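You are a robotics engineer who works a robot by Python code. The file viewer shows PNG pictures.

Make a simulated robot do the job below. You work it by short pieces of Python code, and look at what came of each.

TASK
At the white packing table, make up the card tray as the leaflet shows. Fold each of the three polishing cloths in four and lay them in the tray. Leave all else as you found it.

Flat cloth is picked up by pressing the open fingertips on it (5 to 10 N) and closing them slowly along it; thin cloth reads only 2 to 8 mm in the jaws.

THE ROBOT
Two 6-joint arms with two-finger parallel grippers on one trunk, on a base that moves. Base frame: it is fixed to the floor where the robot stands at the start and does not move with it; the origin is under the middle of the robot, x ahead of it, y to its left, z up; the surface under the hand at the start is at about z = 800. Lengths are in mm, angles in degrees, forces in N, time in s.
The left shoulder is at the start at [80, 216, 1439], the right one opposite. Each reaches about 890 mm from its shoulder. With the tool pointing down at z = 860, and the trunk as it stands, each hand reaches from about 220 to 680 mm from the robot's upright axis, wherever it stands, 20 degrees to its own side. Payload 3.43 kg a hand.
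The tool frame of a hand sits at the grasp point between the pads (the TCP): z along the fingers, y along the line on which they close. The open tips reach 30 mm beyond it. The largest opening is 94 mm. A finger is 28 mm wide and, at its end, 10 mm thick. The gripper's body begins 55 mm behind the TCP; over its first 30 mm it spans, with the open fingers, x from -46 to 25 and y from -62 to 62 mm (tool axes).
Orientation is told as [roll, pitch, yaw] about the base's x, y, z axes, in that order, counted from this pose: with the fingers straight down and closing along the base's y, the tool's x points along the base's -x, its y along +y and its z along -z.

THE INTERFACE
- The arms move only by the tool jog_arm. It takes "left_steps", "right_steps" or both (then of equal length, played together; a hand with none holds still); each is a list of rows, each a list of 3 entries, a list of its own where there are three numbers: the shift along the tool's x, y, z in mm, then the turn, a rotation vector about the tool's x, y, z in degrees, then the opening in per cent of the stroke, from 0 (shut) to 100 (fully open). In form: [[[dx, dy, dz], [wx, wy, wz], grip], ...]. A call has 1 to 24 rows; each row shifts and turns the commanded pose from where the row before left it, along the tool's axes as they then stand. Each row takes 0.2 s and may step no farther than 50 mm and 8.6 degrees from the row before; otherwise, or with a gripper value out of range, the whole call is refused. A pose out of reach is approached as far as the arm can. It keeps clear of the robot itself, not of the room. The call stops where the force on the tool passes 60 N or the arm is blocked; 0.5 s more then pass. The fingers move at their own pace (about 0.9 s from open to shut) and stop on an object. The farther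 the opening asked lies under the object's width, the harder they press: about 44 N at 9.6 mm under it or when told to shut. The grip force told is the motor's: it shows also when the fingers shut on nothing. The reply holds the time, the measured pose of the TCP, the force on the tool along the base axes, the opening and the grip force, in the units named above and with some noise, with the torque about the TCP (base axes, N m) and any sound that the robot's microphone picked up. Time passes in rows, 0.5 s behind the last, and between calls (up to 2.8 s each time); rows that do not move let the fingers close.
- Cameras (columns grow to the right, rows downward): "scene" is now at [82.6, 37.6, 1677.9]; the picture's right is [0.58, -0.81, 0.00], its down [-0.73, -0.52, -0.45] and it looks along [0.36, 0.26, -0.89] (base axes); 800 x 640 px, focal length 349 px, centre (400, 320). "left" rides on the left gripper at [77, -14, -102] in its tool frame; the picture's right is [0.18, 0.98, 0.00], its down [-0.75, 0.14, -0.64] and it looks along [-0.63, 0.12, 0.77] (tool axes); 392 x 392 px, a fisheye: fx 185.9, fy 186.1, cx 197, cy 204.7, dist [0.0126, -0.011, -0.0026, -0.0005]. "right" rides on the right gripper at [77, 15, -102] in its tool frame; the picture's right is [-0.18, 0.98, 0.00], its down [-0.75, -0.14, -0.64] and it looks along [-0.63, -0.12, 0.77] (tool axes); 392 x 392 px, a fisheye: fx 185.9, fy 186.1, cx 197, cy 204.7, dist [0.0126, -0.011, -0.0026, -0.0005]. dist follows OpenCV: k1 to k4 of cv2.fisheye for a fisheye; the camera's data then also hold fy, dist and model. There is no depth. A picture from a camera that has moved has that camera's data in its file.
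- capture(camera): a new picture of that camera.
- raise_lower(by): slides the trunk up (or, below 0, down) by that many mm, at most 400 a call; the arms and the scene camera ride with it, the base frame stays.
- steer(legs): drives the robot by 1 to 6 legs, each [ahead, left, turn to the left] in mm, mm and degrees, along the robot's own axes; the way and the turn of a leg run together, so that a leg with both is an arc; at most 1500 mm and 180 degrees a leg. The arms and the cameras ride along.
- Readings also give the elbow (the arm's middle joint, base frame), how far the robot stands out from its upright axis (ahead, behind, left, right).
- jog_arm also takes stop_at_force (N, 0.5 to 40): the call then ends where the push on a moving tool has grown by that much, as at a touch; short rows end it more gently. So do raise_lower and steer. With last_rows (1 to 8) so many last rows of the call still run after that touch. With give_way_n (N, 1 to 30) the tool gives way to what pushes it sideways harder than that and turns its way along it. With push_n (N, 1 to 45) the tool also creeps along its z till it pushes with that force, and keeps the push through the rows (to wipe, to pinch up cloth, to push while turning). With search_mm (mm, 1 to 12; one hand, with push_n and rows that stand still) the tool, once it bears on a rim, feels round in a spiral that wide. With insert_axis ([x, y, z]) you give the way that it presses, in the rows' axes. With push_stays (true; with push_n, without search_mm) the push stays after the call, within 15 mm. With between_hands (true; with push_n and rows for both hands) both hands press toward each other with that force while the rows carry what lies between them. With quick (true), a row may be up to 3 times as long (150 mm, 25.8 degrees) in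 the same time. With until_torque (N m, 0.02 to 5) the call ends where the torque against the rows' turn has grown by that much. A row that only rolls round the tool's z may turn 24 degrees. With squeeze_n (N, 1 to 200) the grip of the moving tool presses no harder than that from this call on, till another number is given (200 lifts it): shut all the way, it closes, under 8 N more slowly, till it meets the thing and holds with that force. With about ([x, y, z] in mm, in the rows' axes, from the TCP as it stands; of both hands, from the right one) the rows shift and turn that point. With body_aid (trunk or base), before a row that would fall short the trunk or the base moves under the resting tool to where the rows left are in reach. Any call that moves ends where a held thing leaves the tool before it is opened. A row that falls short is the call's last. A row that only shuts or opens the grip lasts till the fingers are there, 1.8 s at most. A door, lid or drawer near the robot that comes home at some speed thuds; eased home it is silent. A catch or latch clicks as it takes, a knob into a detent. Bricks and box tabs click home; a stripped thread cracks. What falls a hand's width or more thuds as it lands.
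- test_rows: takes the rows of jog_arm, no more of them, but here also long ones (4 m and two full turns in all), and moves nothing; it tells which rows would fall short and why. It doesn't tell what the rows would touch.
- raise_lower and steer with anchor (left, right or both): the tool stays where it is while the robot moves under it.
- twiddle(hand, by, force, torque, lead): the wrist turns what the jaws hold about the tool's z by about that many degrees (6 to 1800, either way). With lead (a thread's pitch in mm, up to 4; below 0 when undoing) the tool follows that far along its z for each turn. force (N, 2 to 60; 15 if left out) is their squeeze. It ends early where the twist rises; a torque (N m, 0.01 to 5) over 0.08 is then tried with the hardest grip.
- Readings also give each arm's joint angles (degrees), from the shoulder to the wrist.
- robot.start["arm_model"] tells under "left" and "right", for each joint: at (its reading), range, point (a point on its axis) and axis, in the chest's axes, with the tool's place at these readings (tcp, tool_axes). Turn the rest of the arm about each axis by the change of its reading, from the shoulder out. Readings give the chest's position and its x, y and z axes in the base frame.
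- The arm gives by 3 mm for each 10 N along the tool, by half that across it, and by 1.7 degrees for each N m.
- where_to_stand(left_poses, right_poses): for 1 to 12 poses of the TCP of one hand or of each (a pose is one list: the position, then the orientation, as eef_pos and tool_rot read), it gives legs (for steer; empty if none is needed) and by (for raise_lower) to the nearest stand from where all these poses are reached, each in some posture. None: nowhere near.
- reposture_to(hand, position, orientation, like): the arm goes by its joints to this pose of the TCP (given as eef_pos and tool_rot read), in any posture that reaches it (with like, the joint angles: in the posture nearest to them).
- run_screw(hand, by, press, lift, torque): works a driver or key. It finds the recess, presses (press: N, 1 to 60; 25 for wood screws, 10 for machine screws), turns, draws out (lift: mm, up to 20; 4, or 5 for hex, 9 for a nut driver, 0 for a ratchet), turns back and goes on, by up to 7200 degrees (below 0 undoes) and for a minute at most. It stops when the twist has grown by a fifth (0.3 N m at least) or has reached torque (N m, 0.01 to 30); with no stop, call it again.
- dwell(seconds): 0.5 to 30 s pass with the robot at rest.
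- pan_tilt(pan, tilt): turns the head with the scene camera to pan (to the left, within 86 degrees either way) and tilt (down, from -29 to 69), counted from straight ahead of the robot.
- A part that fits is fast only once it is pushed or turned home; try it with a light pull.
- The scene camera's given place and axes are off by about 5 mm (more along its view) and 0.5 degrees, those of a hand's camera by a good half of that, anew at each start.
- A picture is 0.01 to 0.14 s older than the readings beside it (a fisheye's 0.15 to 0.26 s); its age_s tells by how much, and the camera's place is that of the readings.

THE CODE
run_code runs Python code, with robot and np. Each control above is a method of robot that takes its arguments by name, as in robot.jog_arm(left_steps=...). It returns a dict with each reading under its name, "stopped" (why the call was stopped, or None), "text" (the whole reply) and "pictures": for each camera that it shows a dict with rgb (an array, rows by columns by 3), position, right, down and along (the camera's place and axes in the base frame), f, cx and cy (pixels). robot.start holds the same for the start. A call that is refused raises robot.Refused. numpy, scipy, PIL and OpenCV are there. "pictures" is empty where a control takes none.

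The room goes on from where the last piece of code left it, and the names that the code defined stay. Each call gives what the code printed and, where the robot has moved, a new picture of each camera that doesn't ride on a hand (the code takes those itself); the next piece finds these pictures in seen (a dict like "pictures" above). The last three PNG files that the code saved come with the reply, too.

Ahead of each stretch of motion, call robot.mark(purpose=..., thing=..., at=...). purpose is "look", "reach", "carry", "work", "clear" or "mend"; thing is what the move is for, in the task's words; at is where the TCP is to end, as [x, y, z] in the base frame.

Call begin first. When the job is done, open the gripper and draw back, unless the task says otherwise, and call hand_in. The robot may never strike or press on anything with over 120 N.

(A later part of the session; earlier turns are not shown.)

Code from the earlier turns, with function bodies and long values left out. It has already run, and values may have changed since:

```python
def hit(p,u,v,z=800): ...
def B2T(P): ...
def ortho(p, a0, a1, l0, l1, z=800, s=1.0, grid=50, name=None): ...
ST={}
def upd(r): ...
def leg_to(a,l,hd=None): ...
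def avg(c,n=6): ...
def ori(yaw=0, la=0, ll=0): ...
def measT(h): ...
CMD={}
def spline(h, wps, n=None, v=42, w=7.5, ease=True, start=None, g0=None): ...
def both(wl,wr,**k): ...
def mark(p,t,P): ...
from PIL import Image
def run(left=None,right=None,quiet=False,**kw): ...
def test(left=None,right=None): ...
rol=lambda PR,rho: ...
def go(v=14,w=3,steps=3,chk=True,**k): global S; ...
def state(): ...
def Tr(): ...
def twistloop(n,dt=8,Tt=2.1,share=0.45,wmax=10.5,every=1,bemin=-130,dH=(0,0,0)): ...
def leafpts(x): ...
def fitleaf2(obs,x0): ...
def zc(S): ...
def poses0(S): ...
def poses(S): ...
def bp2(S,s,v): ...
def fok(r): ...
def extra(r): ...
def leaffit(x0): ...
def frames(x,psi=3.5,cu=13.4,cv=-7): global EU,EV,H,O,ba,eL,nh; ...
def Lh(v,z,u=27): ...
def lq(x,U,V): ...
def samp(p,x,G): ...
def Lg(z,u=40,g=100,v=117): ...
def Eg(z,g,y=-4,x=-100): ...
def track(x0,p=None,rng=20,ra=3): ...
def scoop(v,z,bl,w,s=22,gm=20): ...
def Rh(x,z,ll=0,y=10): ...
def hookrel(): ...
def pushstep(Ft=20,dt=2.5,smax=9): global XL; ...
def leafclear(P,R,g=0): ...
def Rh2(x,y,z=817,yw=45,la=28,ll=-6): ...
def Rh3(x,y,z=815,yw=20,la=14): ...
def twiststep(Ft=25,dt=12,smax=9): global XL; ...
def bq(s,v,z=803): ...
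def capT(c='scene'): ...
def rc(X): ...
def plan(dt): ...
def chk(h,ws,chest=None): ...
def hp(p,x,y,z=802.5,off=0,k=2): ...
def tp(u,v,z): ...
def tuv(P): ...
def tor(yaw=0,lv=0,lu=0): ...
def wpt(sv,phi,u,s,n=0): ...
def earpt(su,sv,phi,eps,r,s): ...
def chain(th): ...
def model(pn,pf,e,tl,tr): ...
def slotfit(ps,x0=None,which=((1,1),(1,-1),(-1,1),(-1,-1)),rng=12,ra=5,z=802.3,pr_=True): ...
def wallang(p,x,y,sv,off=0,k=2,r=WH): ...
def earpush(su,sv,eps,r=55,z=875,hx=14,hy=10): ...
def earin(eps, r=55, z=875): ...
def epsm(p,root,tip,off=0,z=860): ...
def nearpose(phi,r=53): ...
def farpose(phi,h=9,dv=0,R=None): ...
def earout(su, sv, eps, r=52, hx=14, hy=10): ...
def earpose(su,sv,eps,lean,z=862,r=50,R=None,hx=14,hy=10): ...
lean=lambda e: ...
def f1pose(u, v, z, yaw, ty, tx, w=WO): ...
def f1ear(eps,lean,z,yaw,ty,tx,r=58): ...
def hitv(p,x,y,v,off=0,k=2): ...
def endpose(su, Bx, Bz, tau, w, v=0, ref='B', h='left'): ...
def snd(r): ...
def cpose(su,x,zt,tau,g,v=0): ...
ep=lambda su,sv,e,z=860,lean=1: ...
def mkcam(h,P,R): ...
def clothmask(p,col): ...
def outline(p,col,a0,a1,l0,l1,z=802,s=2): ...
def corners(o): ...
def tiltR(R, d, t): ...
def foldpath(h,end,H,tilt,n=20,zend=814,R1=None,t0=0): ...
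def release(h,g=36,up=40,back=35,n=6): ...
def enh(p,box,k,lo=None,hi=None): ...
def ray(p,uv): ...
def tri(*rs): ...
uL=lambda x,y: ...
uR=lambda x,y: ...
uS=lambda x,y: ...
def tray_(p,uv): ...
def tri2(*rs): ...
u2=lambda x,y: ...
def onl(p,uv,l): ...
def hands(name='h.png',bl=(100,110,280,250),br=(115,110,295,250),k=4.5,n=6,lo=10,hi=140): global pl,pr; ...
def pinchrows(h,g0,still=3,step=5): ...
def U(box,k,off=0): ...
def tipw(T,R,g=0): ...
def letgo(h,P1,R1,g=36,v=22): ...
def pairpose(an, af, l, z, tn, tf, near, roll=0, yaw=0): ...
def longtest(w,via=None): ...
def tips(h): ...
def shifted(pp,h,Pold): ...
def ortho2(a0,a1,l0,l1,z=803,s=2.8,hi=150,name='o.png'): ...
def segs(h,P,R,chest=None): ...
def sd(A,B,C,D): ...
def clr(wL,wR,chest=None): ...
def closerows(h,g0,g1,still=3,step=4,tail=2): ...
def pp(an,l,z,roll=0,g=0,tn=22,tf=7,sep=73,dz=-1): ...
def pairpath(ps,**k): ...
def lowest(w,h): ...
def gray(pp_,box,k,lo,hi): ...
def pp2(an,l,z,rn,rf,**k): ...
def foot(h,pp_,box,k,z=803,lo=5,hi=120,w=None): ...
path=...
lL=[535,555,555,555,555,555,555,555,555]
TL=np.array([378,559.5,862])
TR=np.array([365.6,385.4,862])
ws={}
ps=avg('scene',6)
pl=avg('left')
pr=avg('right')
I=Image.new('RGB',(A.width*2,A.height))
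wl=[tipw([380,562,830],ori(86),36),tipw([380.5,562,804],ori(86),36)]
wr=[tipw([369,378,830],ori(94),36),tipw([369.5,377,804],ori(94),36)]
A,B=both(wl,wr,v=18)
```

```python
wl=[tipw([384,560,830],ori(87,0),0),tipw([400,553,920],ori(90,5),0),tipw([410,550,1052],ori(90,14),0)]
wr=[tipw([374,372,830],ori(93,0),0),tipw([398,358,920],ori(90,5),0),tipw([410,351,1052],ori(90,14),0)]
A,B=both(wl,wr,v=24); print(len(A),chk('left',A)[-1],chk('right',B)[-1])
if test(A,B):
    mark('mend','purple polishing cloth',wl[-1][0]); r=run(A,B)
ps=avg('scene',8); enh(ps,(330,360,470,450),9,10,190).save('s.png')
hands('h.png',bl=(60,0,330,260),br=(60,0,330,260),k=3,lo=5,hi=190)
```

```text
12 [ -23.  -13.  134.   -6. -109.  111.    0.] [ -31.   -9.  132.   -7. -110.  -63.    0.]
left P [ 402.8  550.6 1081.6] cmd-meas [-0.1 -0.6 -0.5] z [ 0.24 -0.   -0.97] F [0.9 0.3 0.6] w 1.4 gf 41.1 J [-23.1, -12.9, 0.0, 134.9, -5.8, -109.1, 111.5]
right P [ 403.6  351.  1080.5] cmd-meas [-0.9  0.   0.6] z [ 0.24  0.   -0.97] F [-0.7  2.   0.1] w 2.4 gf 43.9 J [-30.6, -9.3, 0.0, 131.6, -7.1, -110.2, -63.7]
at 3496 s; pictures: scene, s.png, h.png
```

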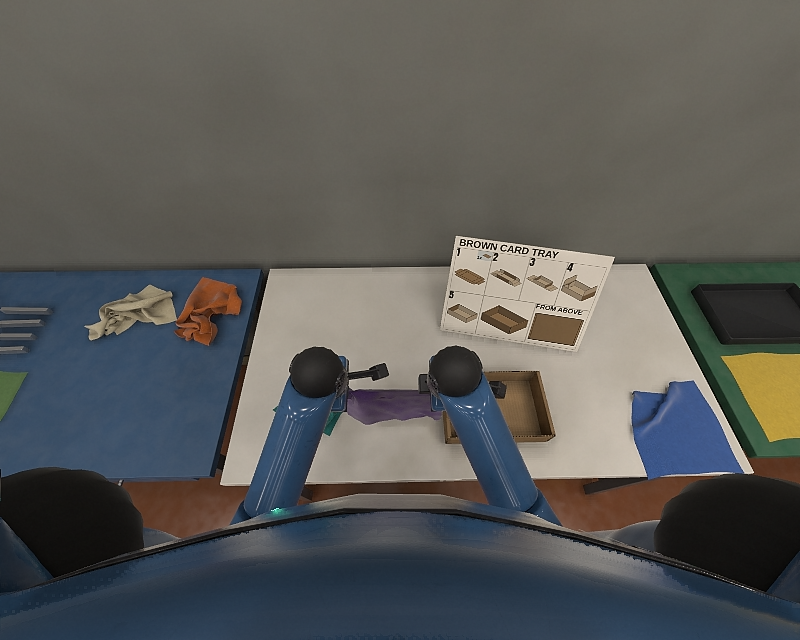

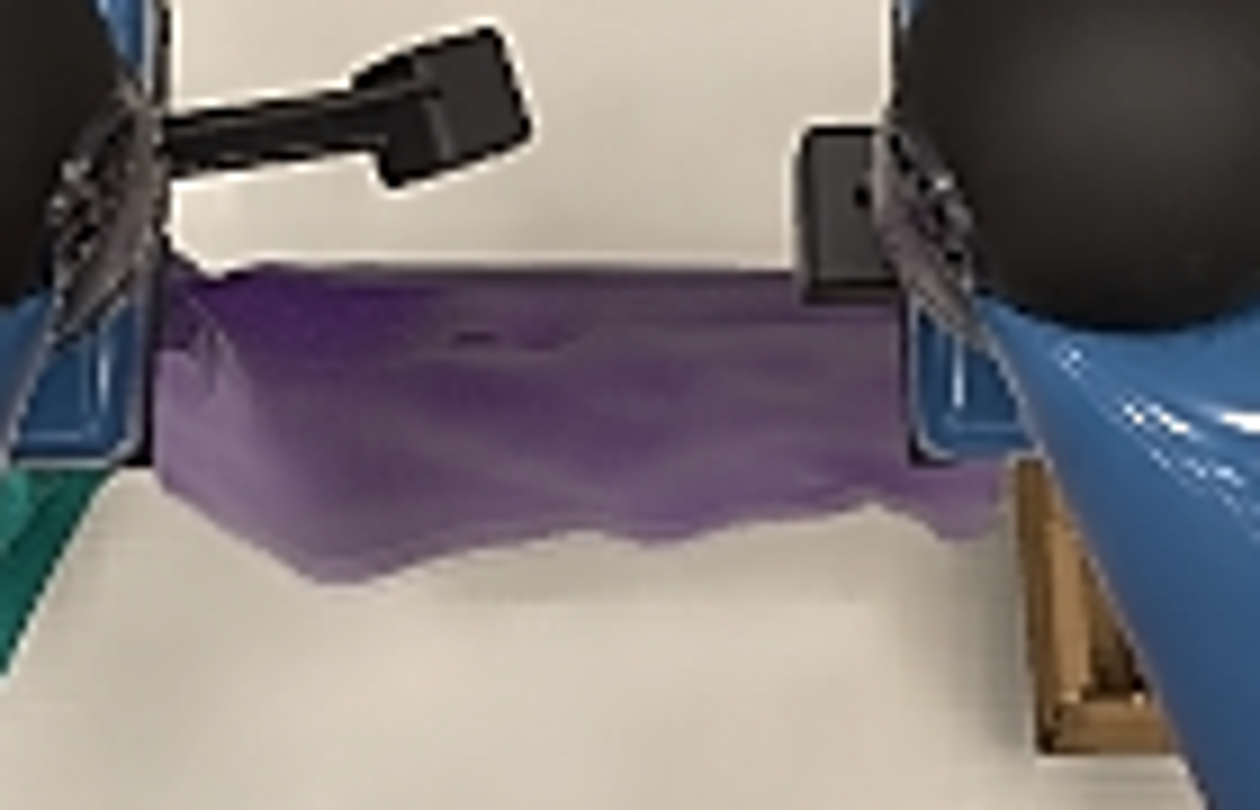

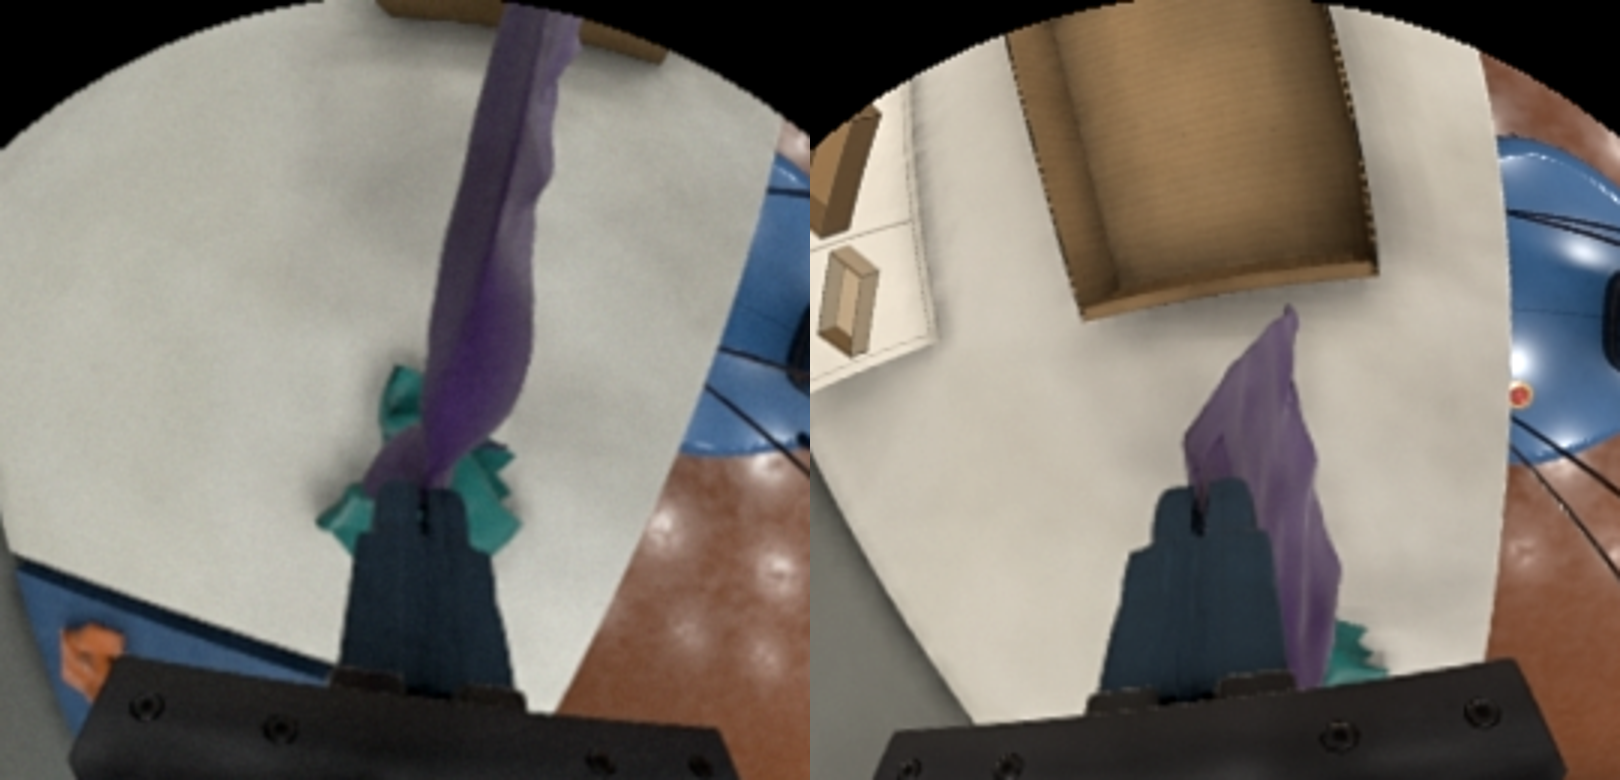

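```python
us=U((330,360,470,450),9); ur=U((60,0,330,260),3,810); ul=U((60,0,330,260),3)
for s_ in [(960,540),(1000,520),(875,505)]:
    print(tri2(tray_(ps,us(*s_)),tray_(pr,ur(1290,305))))
for z in (815,830,850): print(z,[B2T(hit(ps,*us(*q),z)).round()[:2] for q in [(160,488),(335,583),(580,532),(660,543),(875,505),(960,540)]], B2T(hit(pr,*ur(1290,305),z)).round())
path=[(365,1054,15),(322,1046,14),(326,1036,12),(360,1019,9),(405,992,5),(452,952,0),(497,910,-6),(524,886,-8)]
wl=[tipw([a,550,z],ori(90,t),0) for (a,z,t) in path]
wr=[tipw([a,350.5,z],ori(90,t),0) for (a,z,t) in path]
A,B=both(wl,wr,v=22); print(len(A))
print(chk('left',A)[::2]); print(chk('right',B)[::2]); print(test(A,B))
```

```text
(array([420.8, 333.2, 803.6]), [1.4, 1.4])
(array([414.1, 326. , 847.3]), [1.5, 1.5])
(array([439. , 348.3, 746. ]), [9.6, 9.6])
815 [array([435., 573.]), array([406., 520.]), array([420., 447.]), array([416., 423.]), array([427., 359.]), array([416., 334.])] [420. 332. 815.]
830 [array([430., 571.]), array([401., 518.]), array([416., 447.]), array([412., 423.]), array([423., 360.]), array([412., 335.])] [418. 330. 830.]
850 [array([424., 568.]), array([396., 516.]), array([410., 447.]), array([406., 424.]), array([417., 361.]), array([406., 338.])] [415. 326. 850.]
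18
[[ -24.  -14.  136.   -6. -109.  112.    0.]
 [ -30.  -21.  141.   -8. -107.  117.    0.]
 [ -35.  -27.  143.   -8. -105.  123.    0.]
 [ -27.  -20.  135.   -4. -107.  116.    0.]
 [ -22.  -13.  126.   -2. -107.  112.    0.]
 [ -18.   -7.  116.   -1. -106.  109.    0.]
 [ -16.   -1.  105.    0. -104.  107.    0.]
 [ -14.    5.   92.    1. -102.  105.    0.]
 [ -13.   12.   79.    2.  -98.  104.    0.]
 [ -12.   14.   75.    2.  -97.  103.    0.]]
[[ -32.  -11.  133.   -8. -110.  -62.    0.]
 [ -38.  -17.  138.   -9. -109.  -57.    0.]
 [ -43.  -22.  140.   -9. -108.  -51.    0.]
 [ -35.  -16.  132.   -5. -108.  -58.    0.]
 [ -29.  -10.  124.   -3. -108.  -63.    0.]
 [ -25.   -5.  114.   -1. -106.  -66.    0.]
 [ -22.    1.  102.    0. -104.  -69.    0.]
 [ -20.    8.   89.    2. -101.  -71.    0.]
 [ -18.   14.   75.    2.  -97.  -73.    0.]
 [ -18.   16.   72.    2.  -96.  -73.    0.]]
True
at 3496 s; pictures: scene
```

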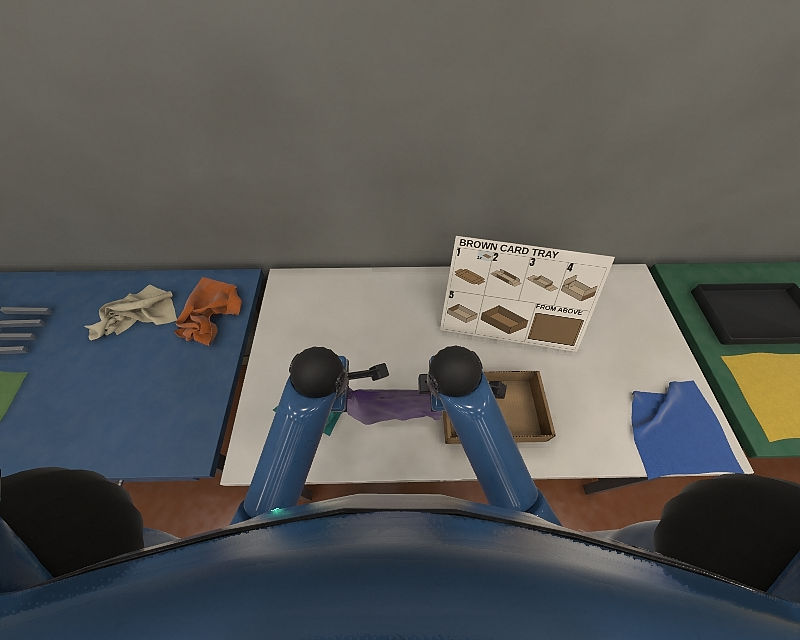

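```python
mark('work','purple polishing cloth',wl[-1][0]); r=run(A,B)
ps=avg('scene',8); ortho(ps,270,600,280,680,z=803,s=2.6,grid=50,name='o.png')
hands('h.png',bl=(60,0,392,260),br=(60,0,392,260),k=2.5,lo=5,hi=190)
```

```text
left P [528.  551.2 915.8] cmd-meas [ 0.2 -1.2 -0.1] z [-0.14 -0.   -0.99] F [ 0.8 -0.7  0.7] w 1.4 gf 42.0 J [-12.2, 13.7, 0.0, 75.2, 2.0, -96.8, 103.2]
right P [527.9 350.9 914.7] cmd-meas [ 0.3 -0.4  1. ] z [-0.14 -0.   -0.99] F [ 0.6  1.2 -1. ] w 2.4 gf 44.0 J [-17.8, 16.4, 0.0, 71.2, 2.3, -95.5, -73.1]
at 3500 s; pictures: scene, o.png, h.png
```

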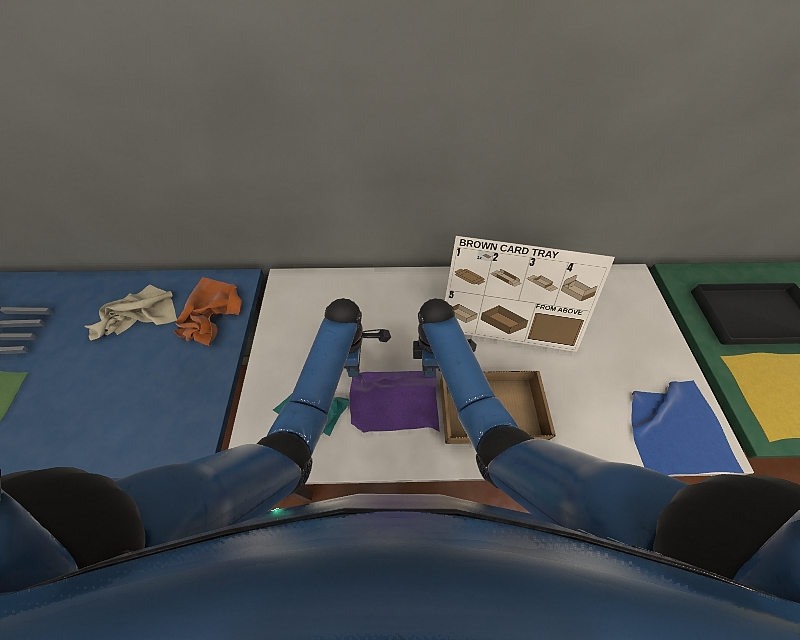

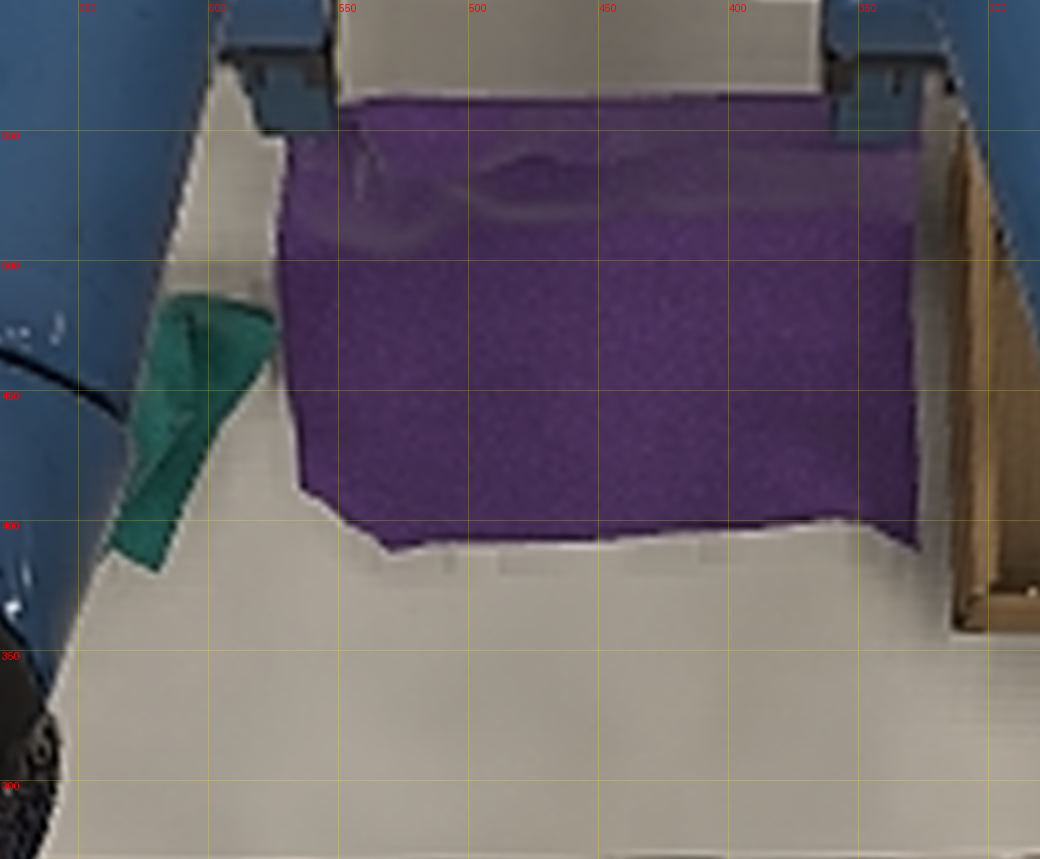

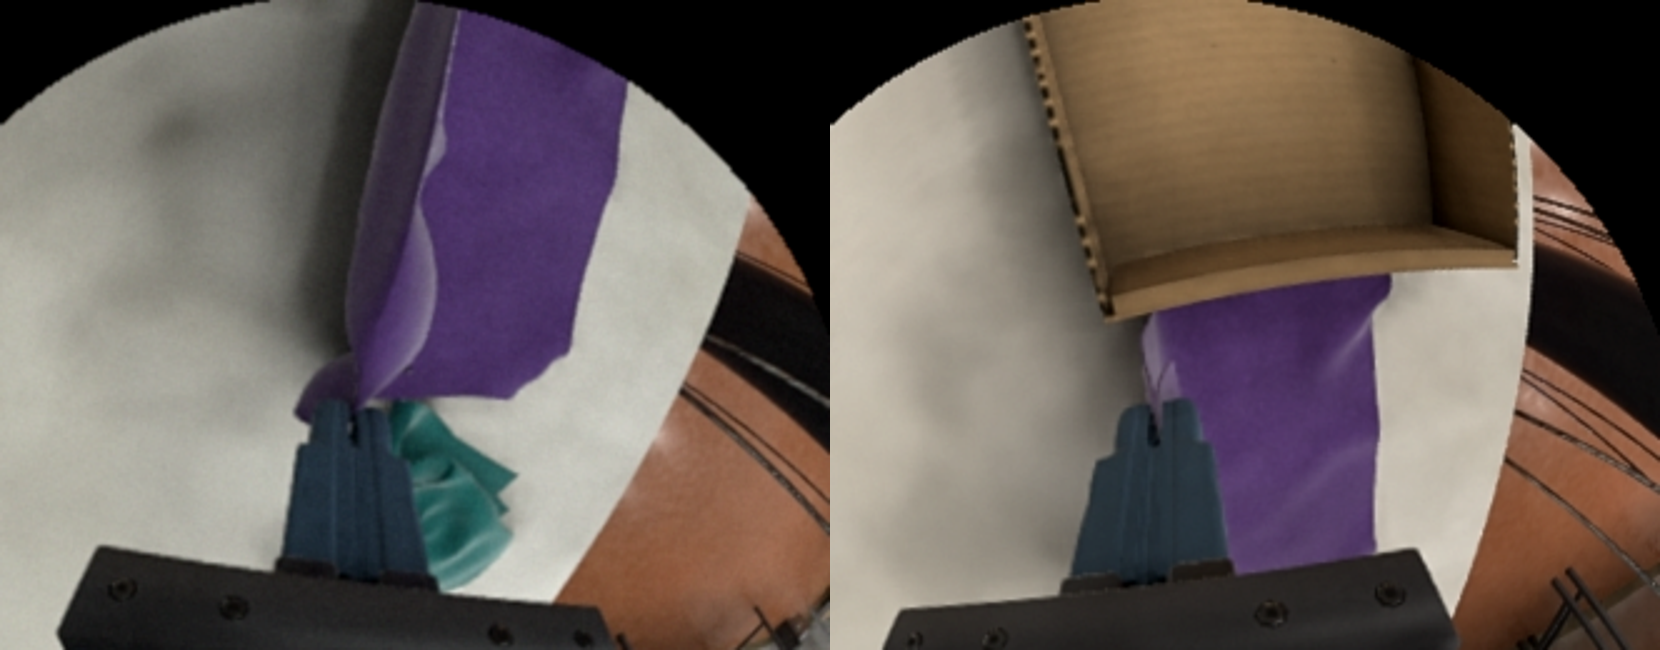

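```python
pl=avg('left',10); pr=avg('right',10)
A=enh(pl,(230,70,330,180),8,5,190); B=enh(pr,(160,90,310,230),6,5,190)
I=Image.new('RGB',(A.width+B.width,max(A.height,B.height))); I.paste(A,(0,0)); I.paste(B,(A.width,0)); I.save('h.png')
ortho2(350,560,300,600,hi=190)
```

```text
at 3500 s; pictures: h.png, o.png
```

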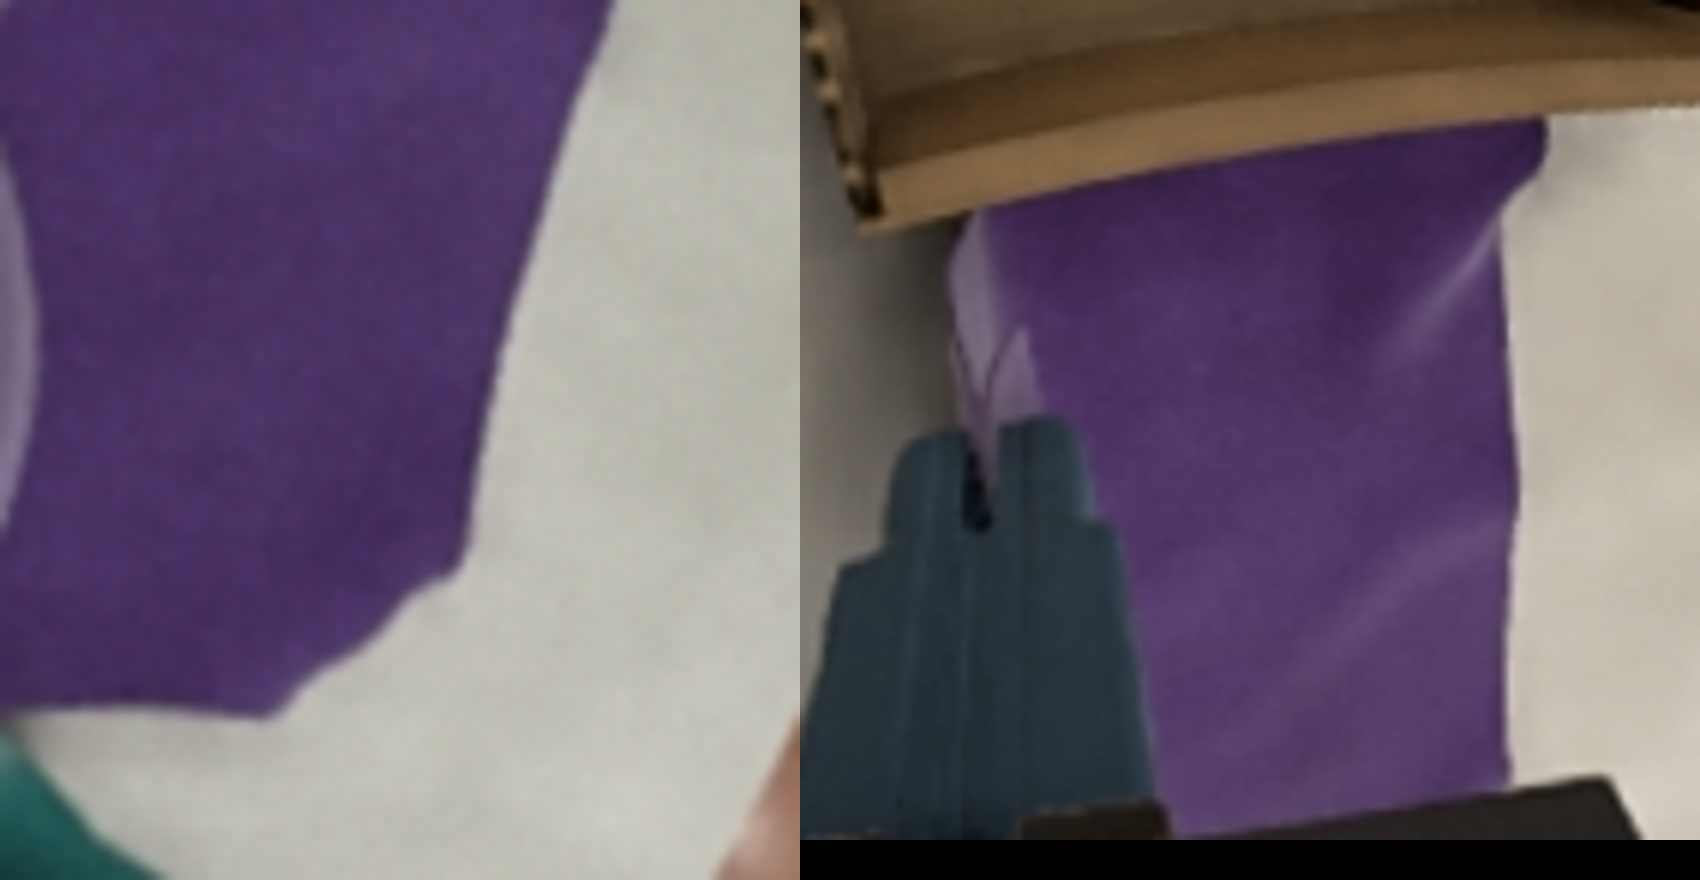

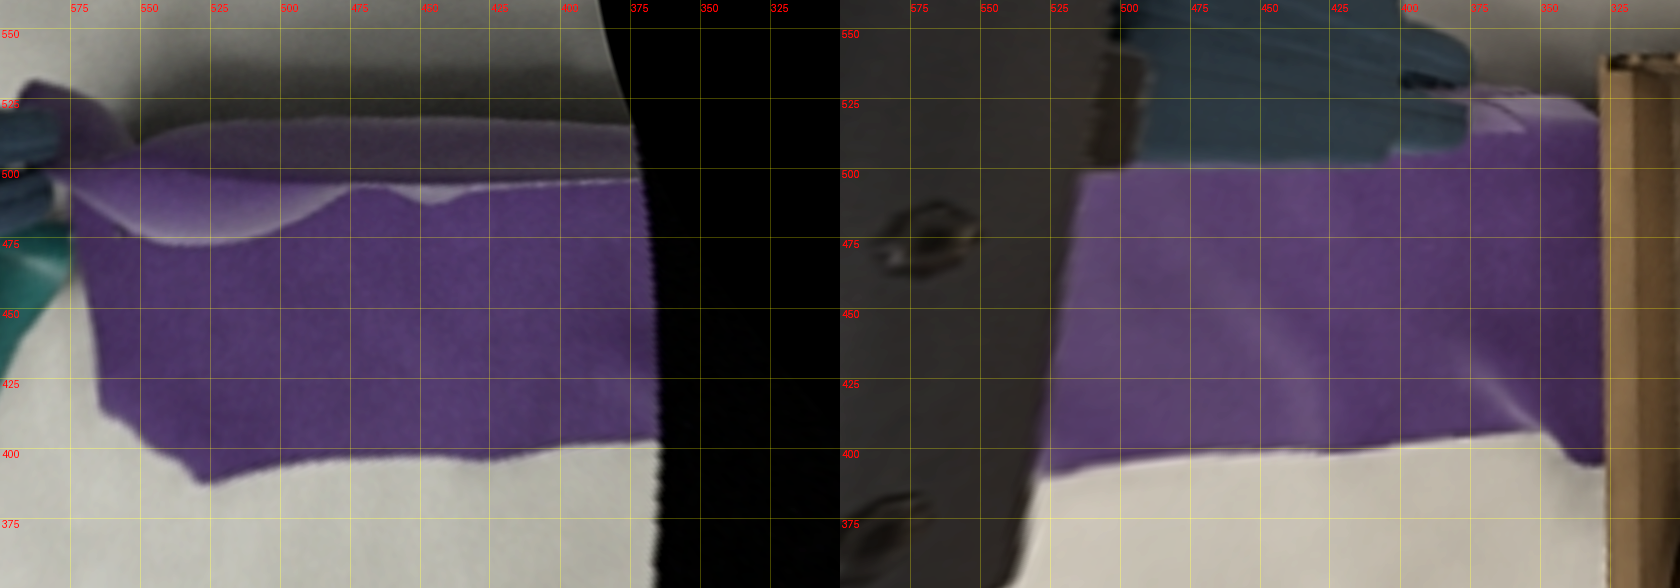

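```python
path=[(500,940,0),(440,1020,10),(380,1050,14),(338,1052,15)]
wl=[tipw([a,548,z],ori(90,t),0) for (a,z,t) in path]
wr=[tipw([a,348.5,z],ori(90,t),0) for (a,z,t) in path]
A,B=both(wl,wr,v=30); print(len(A))
if test(A,B):
    mark('mend','purple polishing cloth',wl[-1][0]); r=run(A,B)
    ps=avg('scene',8); enh(ps,(330,380,470,470),9,10,190).save('s.png')
    hands('h.png',bl=(100,0,330,220),br=(100,0,330,220),k=3.5,lo=5,hi=190)
print({k:v for k,v in ST.items() if 'stand' in k or 'ahead' in k})
```

```text
11
left P [ 330.5  549.  1082. ] cmd-meas [-0.2 -1.  -1. ] z [ 0.26 -0.01 -0.97] F [ 1.8 -0.9  0.1] w 1.4 gf 41.1 J [-33.1, -24.7, 0.0, 143.3, -8.2, -105.9, 120.6]
right P [ 330.8  347.8 1080.4] cmd-meas [-0.6  0.7  0.6] z [ 0.25  0.   -0.97] F [-0.8  1.7 -1.6] w 2.4 gf 43.9 J [-40.4, -20.5, 0.0, 140.3, -9.5, -108.3, -54.3]
{'stands out': [320.0, 380.0, 360.0, 350.0]}
at 3506 s; pictures: scene, s.png, h.png
```

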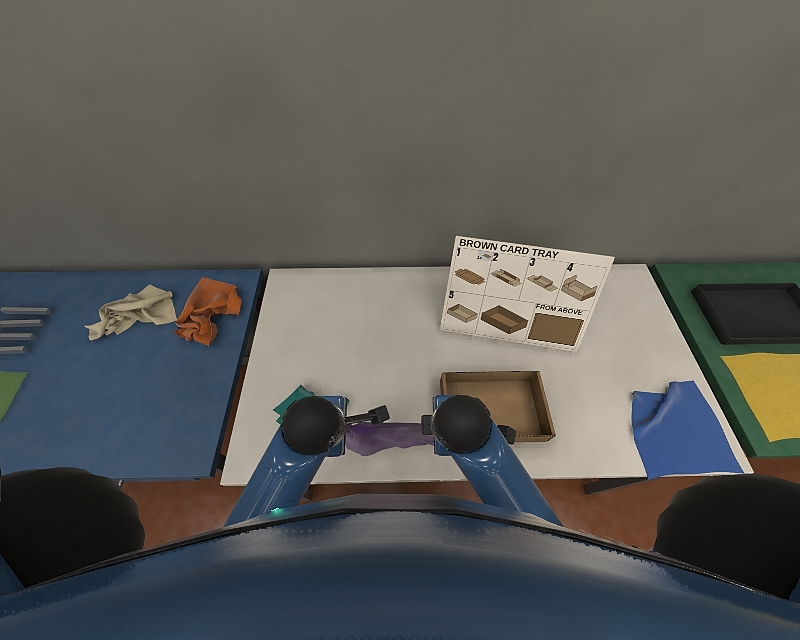

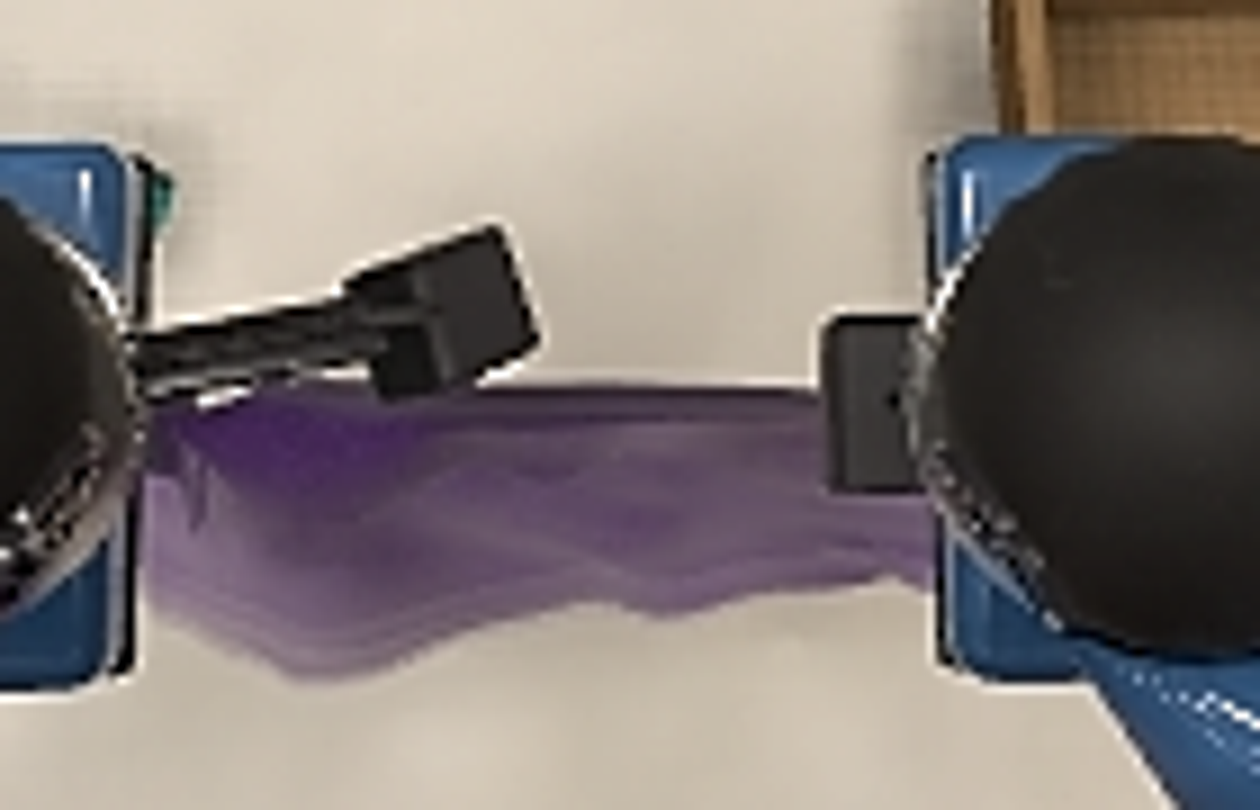

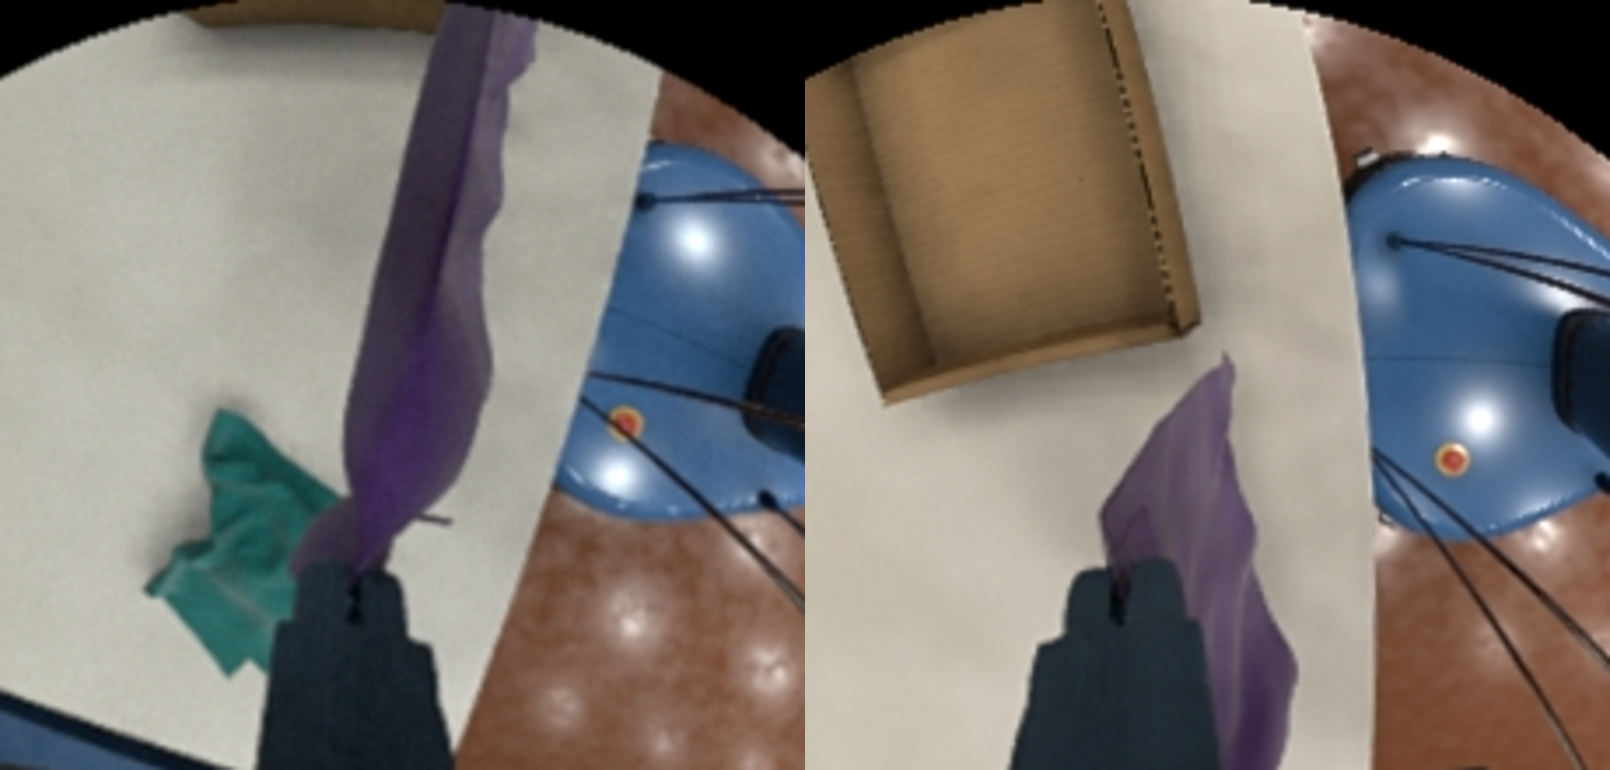

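```python
mark('mend','purple polishing cloth',CMD['left'][0]+[-100,0,0])
r=upd(robot.steer(legs=[leg_to(-55,435)])); print(r['stopped'],extra(r))
for h in('left','right'): CMD[h]=measT(h)
a0=tips('left')[0]; print(tips('left'),tips('right'))
l0=tips('left')[1]
path=[(a0-3,1010,12),(a0+3,972,8),(a0+30,962,4)]
wl=[tipw([a,548,z],ori(90,t),0) for (a,z,t) in path]
wr=[tipw([a,348.5,z],ori(90,t),0) for (a,z,t) in path]
A,B=both(wl,wr,v=22); print(len(A))
if test(A,B):
    r=run(A,B)
    hands('h.png',bl=(100,0,330,220),br=(100,0,330,220),k=3.5,lo=5,hi=190)
    ps=avg('scene',8); enh(ps,(330,380,470,470),9,10,190).save('s.png')
```

```text
None []
[ 234.07679149  551.81431629 1053.20911503] [ 236.84913459  351.4011174  1052.28201161]
7
left P [265.7 548.3 991. ] cmd-meas [-3.7 -0.3  0.9] z [ 0.07 -0.   -1.  ] F [-0.1  0.3 -0.3] w 1.4 gf 41.2 J [-24.4, -17.0, 0.0, 122.3, -1.5, -101.8, 114.1]
right P [266.  348.8 991.2] cmd-meas [-4.  -0.3  0.7] z [ 0.07  0.   -1.  ] F [0.  1.7 0.2] w 2.4 gf 44.3 J [-30.2, -14.9, 0.0, 120.6, -2.0, -102.3, -60.4]
at 3511 s; pictures: scene, h.png, s.png
```

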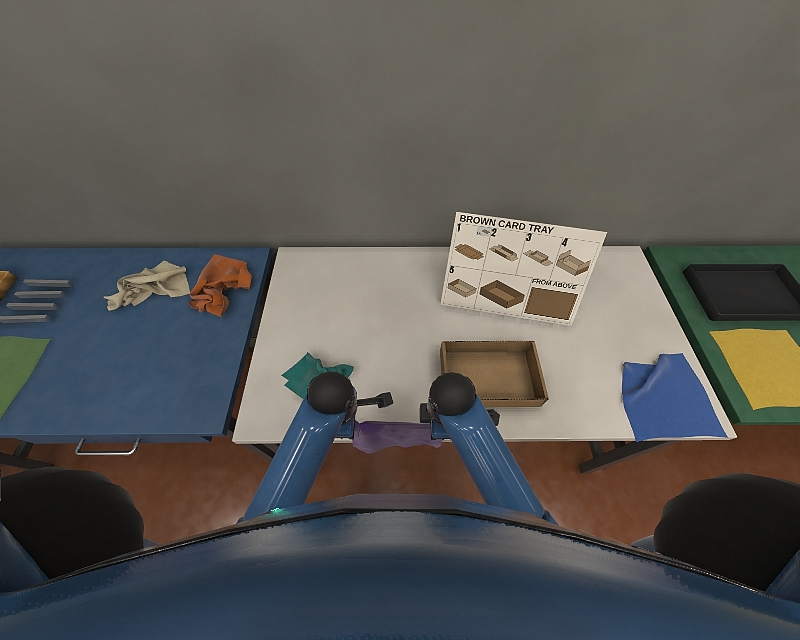

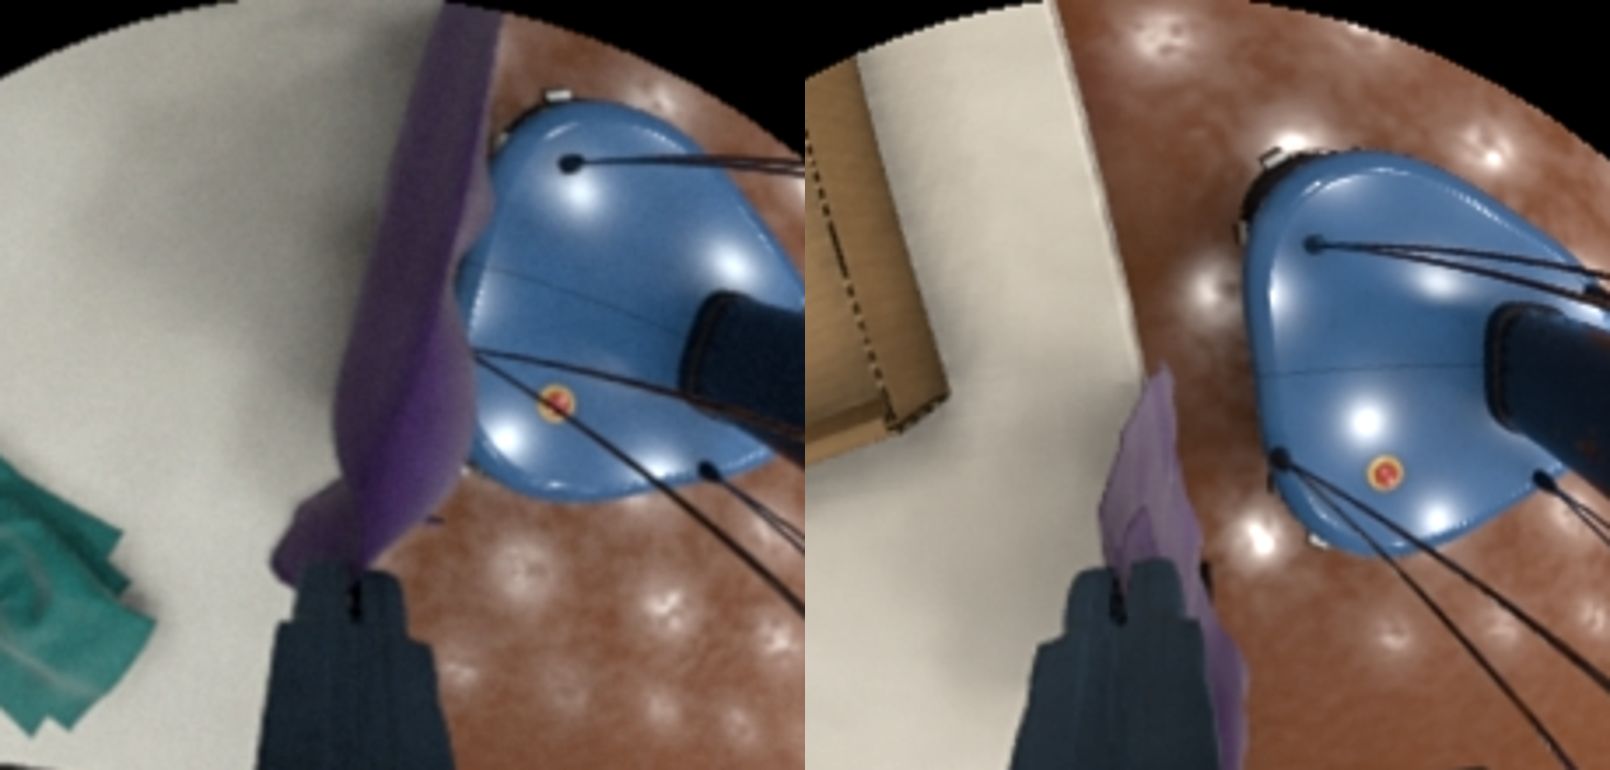

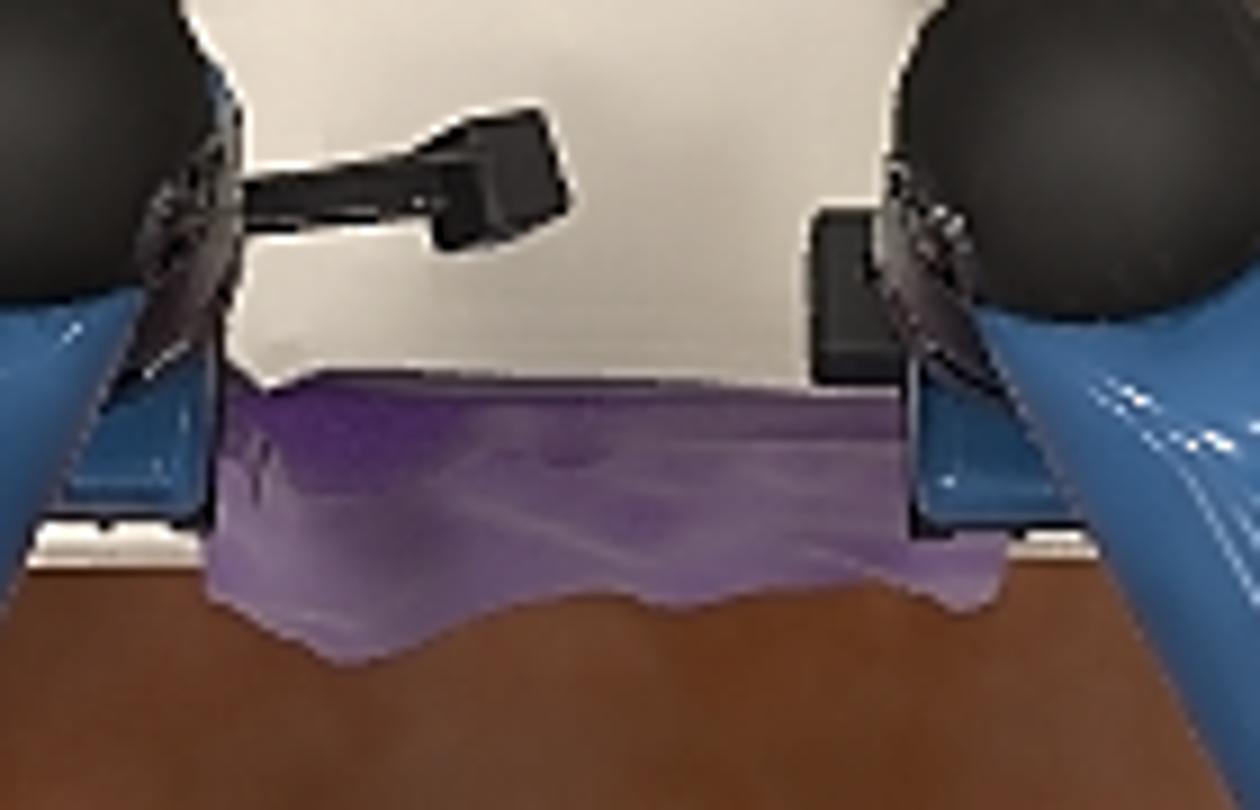

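```python
mark('mend','purple polishing cloth',CMD['left'][0]+[99,0,0])
r=upd(robot.steer(legs=[leg_to(44,435)])); print(r['stopped'],extra(r))
for h in('left','right'): CMD[h]=measT(h)
print(tips('left'),tips('right'))
path=[(400,930,0),(440,898,-6),(470,882,-10)]
wl=[tipw([a,548,z],ori(90,t),0) for (a,z,t) in path]
wr=[tipw([a,348.5,z],ori(90,t),0) for (a,z,t) in path]
A,B=both(wl,wr,v=22); print(len(A))
if test(A,B):
    mark('work','purple polishing cloth',wl[-1][0]); r=run(A,B)
ps=avg('scene',8); ortho(ps,250,560,280,680,z=803,s=2.6,grid=50,name='s.png')
pl=avg('left',8); pr=avg('right',8); ortho2(280,500,300,600,hi=190)
```

```text
None []
[363.63491451 548.01542783 960.86600154] [364.22100246 348.41934054 960.86600154]
8
left P [474.2 547.5 912. ] cmd-meas [ 1.   0.5 -0.5] z [-0.17 -0.   -0.99] F [0.5 1.  0.9] w 1.4 gf 41.6 J [-14.8, 7.0, 0.0, 83.2, 2.6, -99.6, 104.9]
right P [474.1 348.5 912.6] cmd-meas [ 1.1  0.  -1.1] z [-0.17  0.   -0.99] F [-0.   0.3 -0.9] w 2.4 gf 44.0 J [-18.5, 8.2, 0.0, 81.9, 3.3, -99.0, -71.2]
at 3515 s; pictures: scene, s.png, o.png
```

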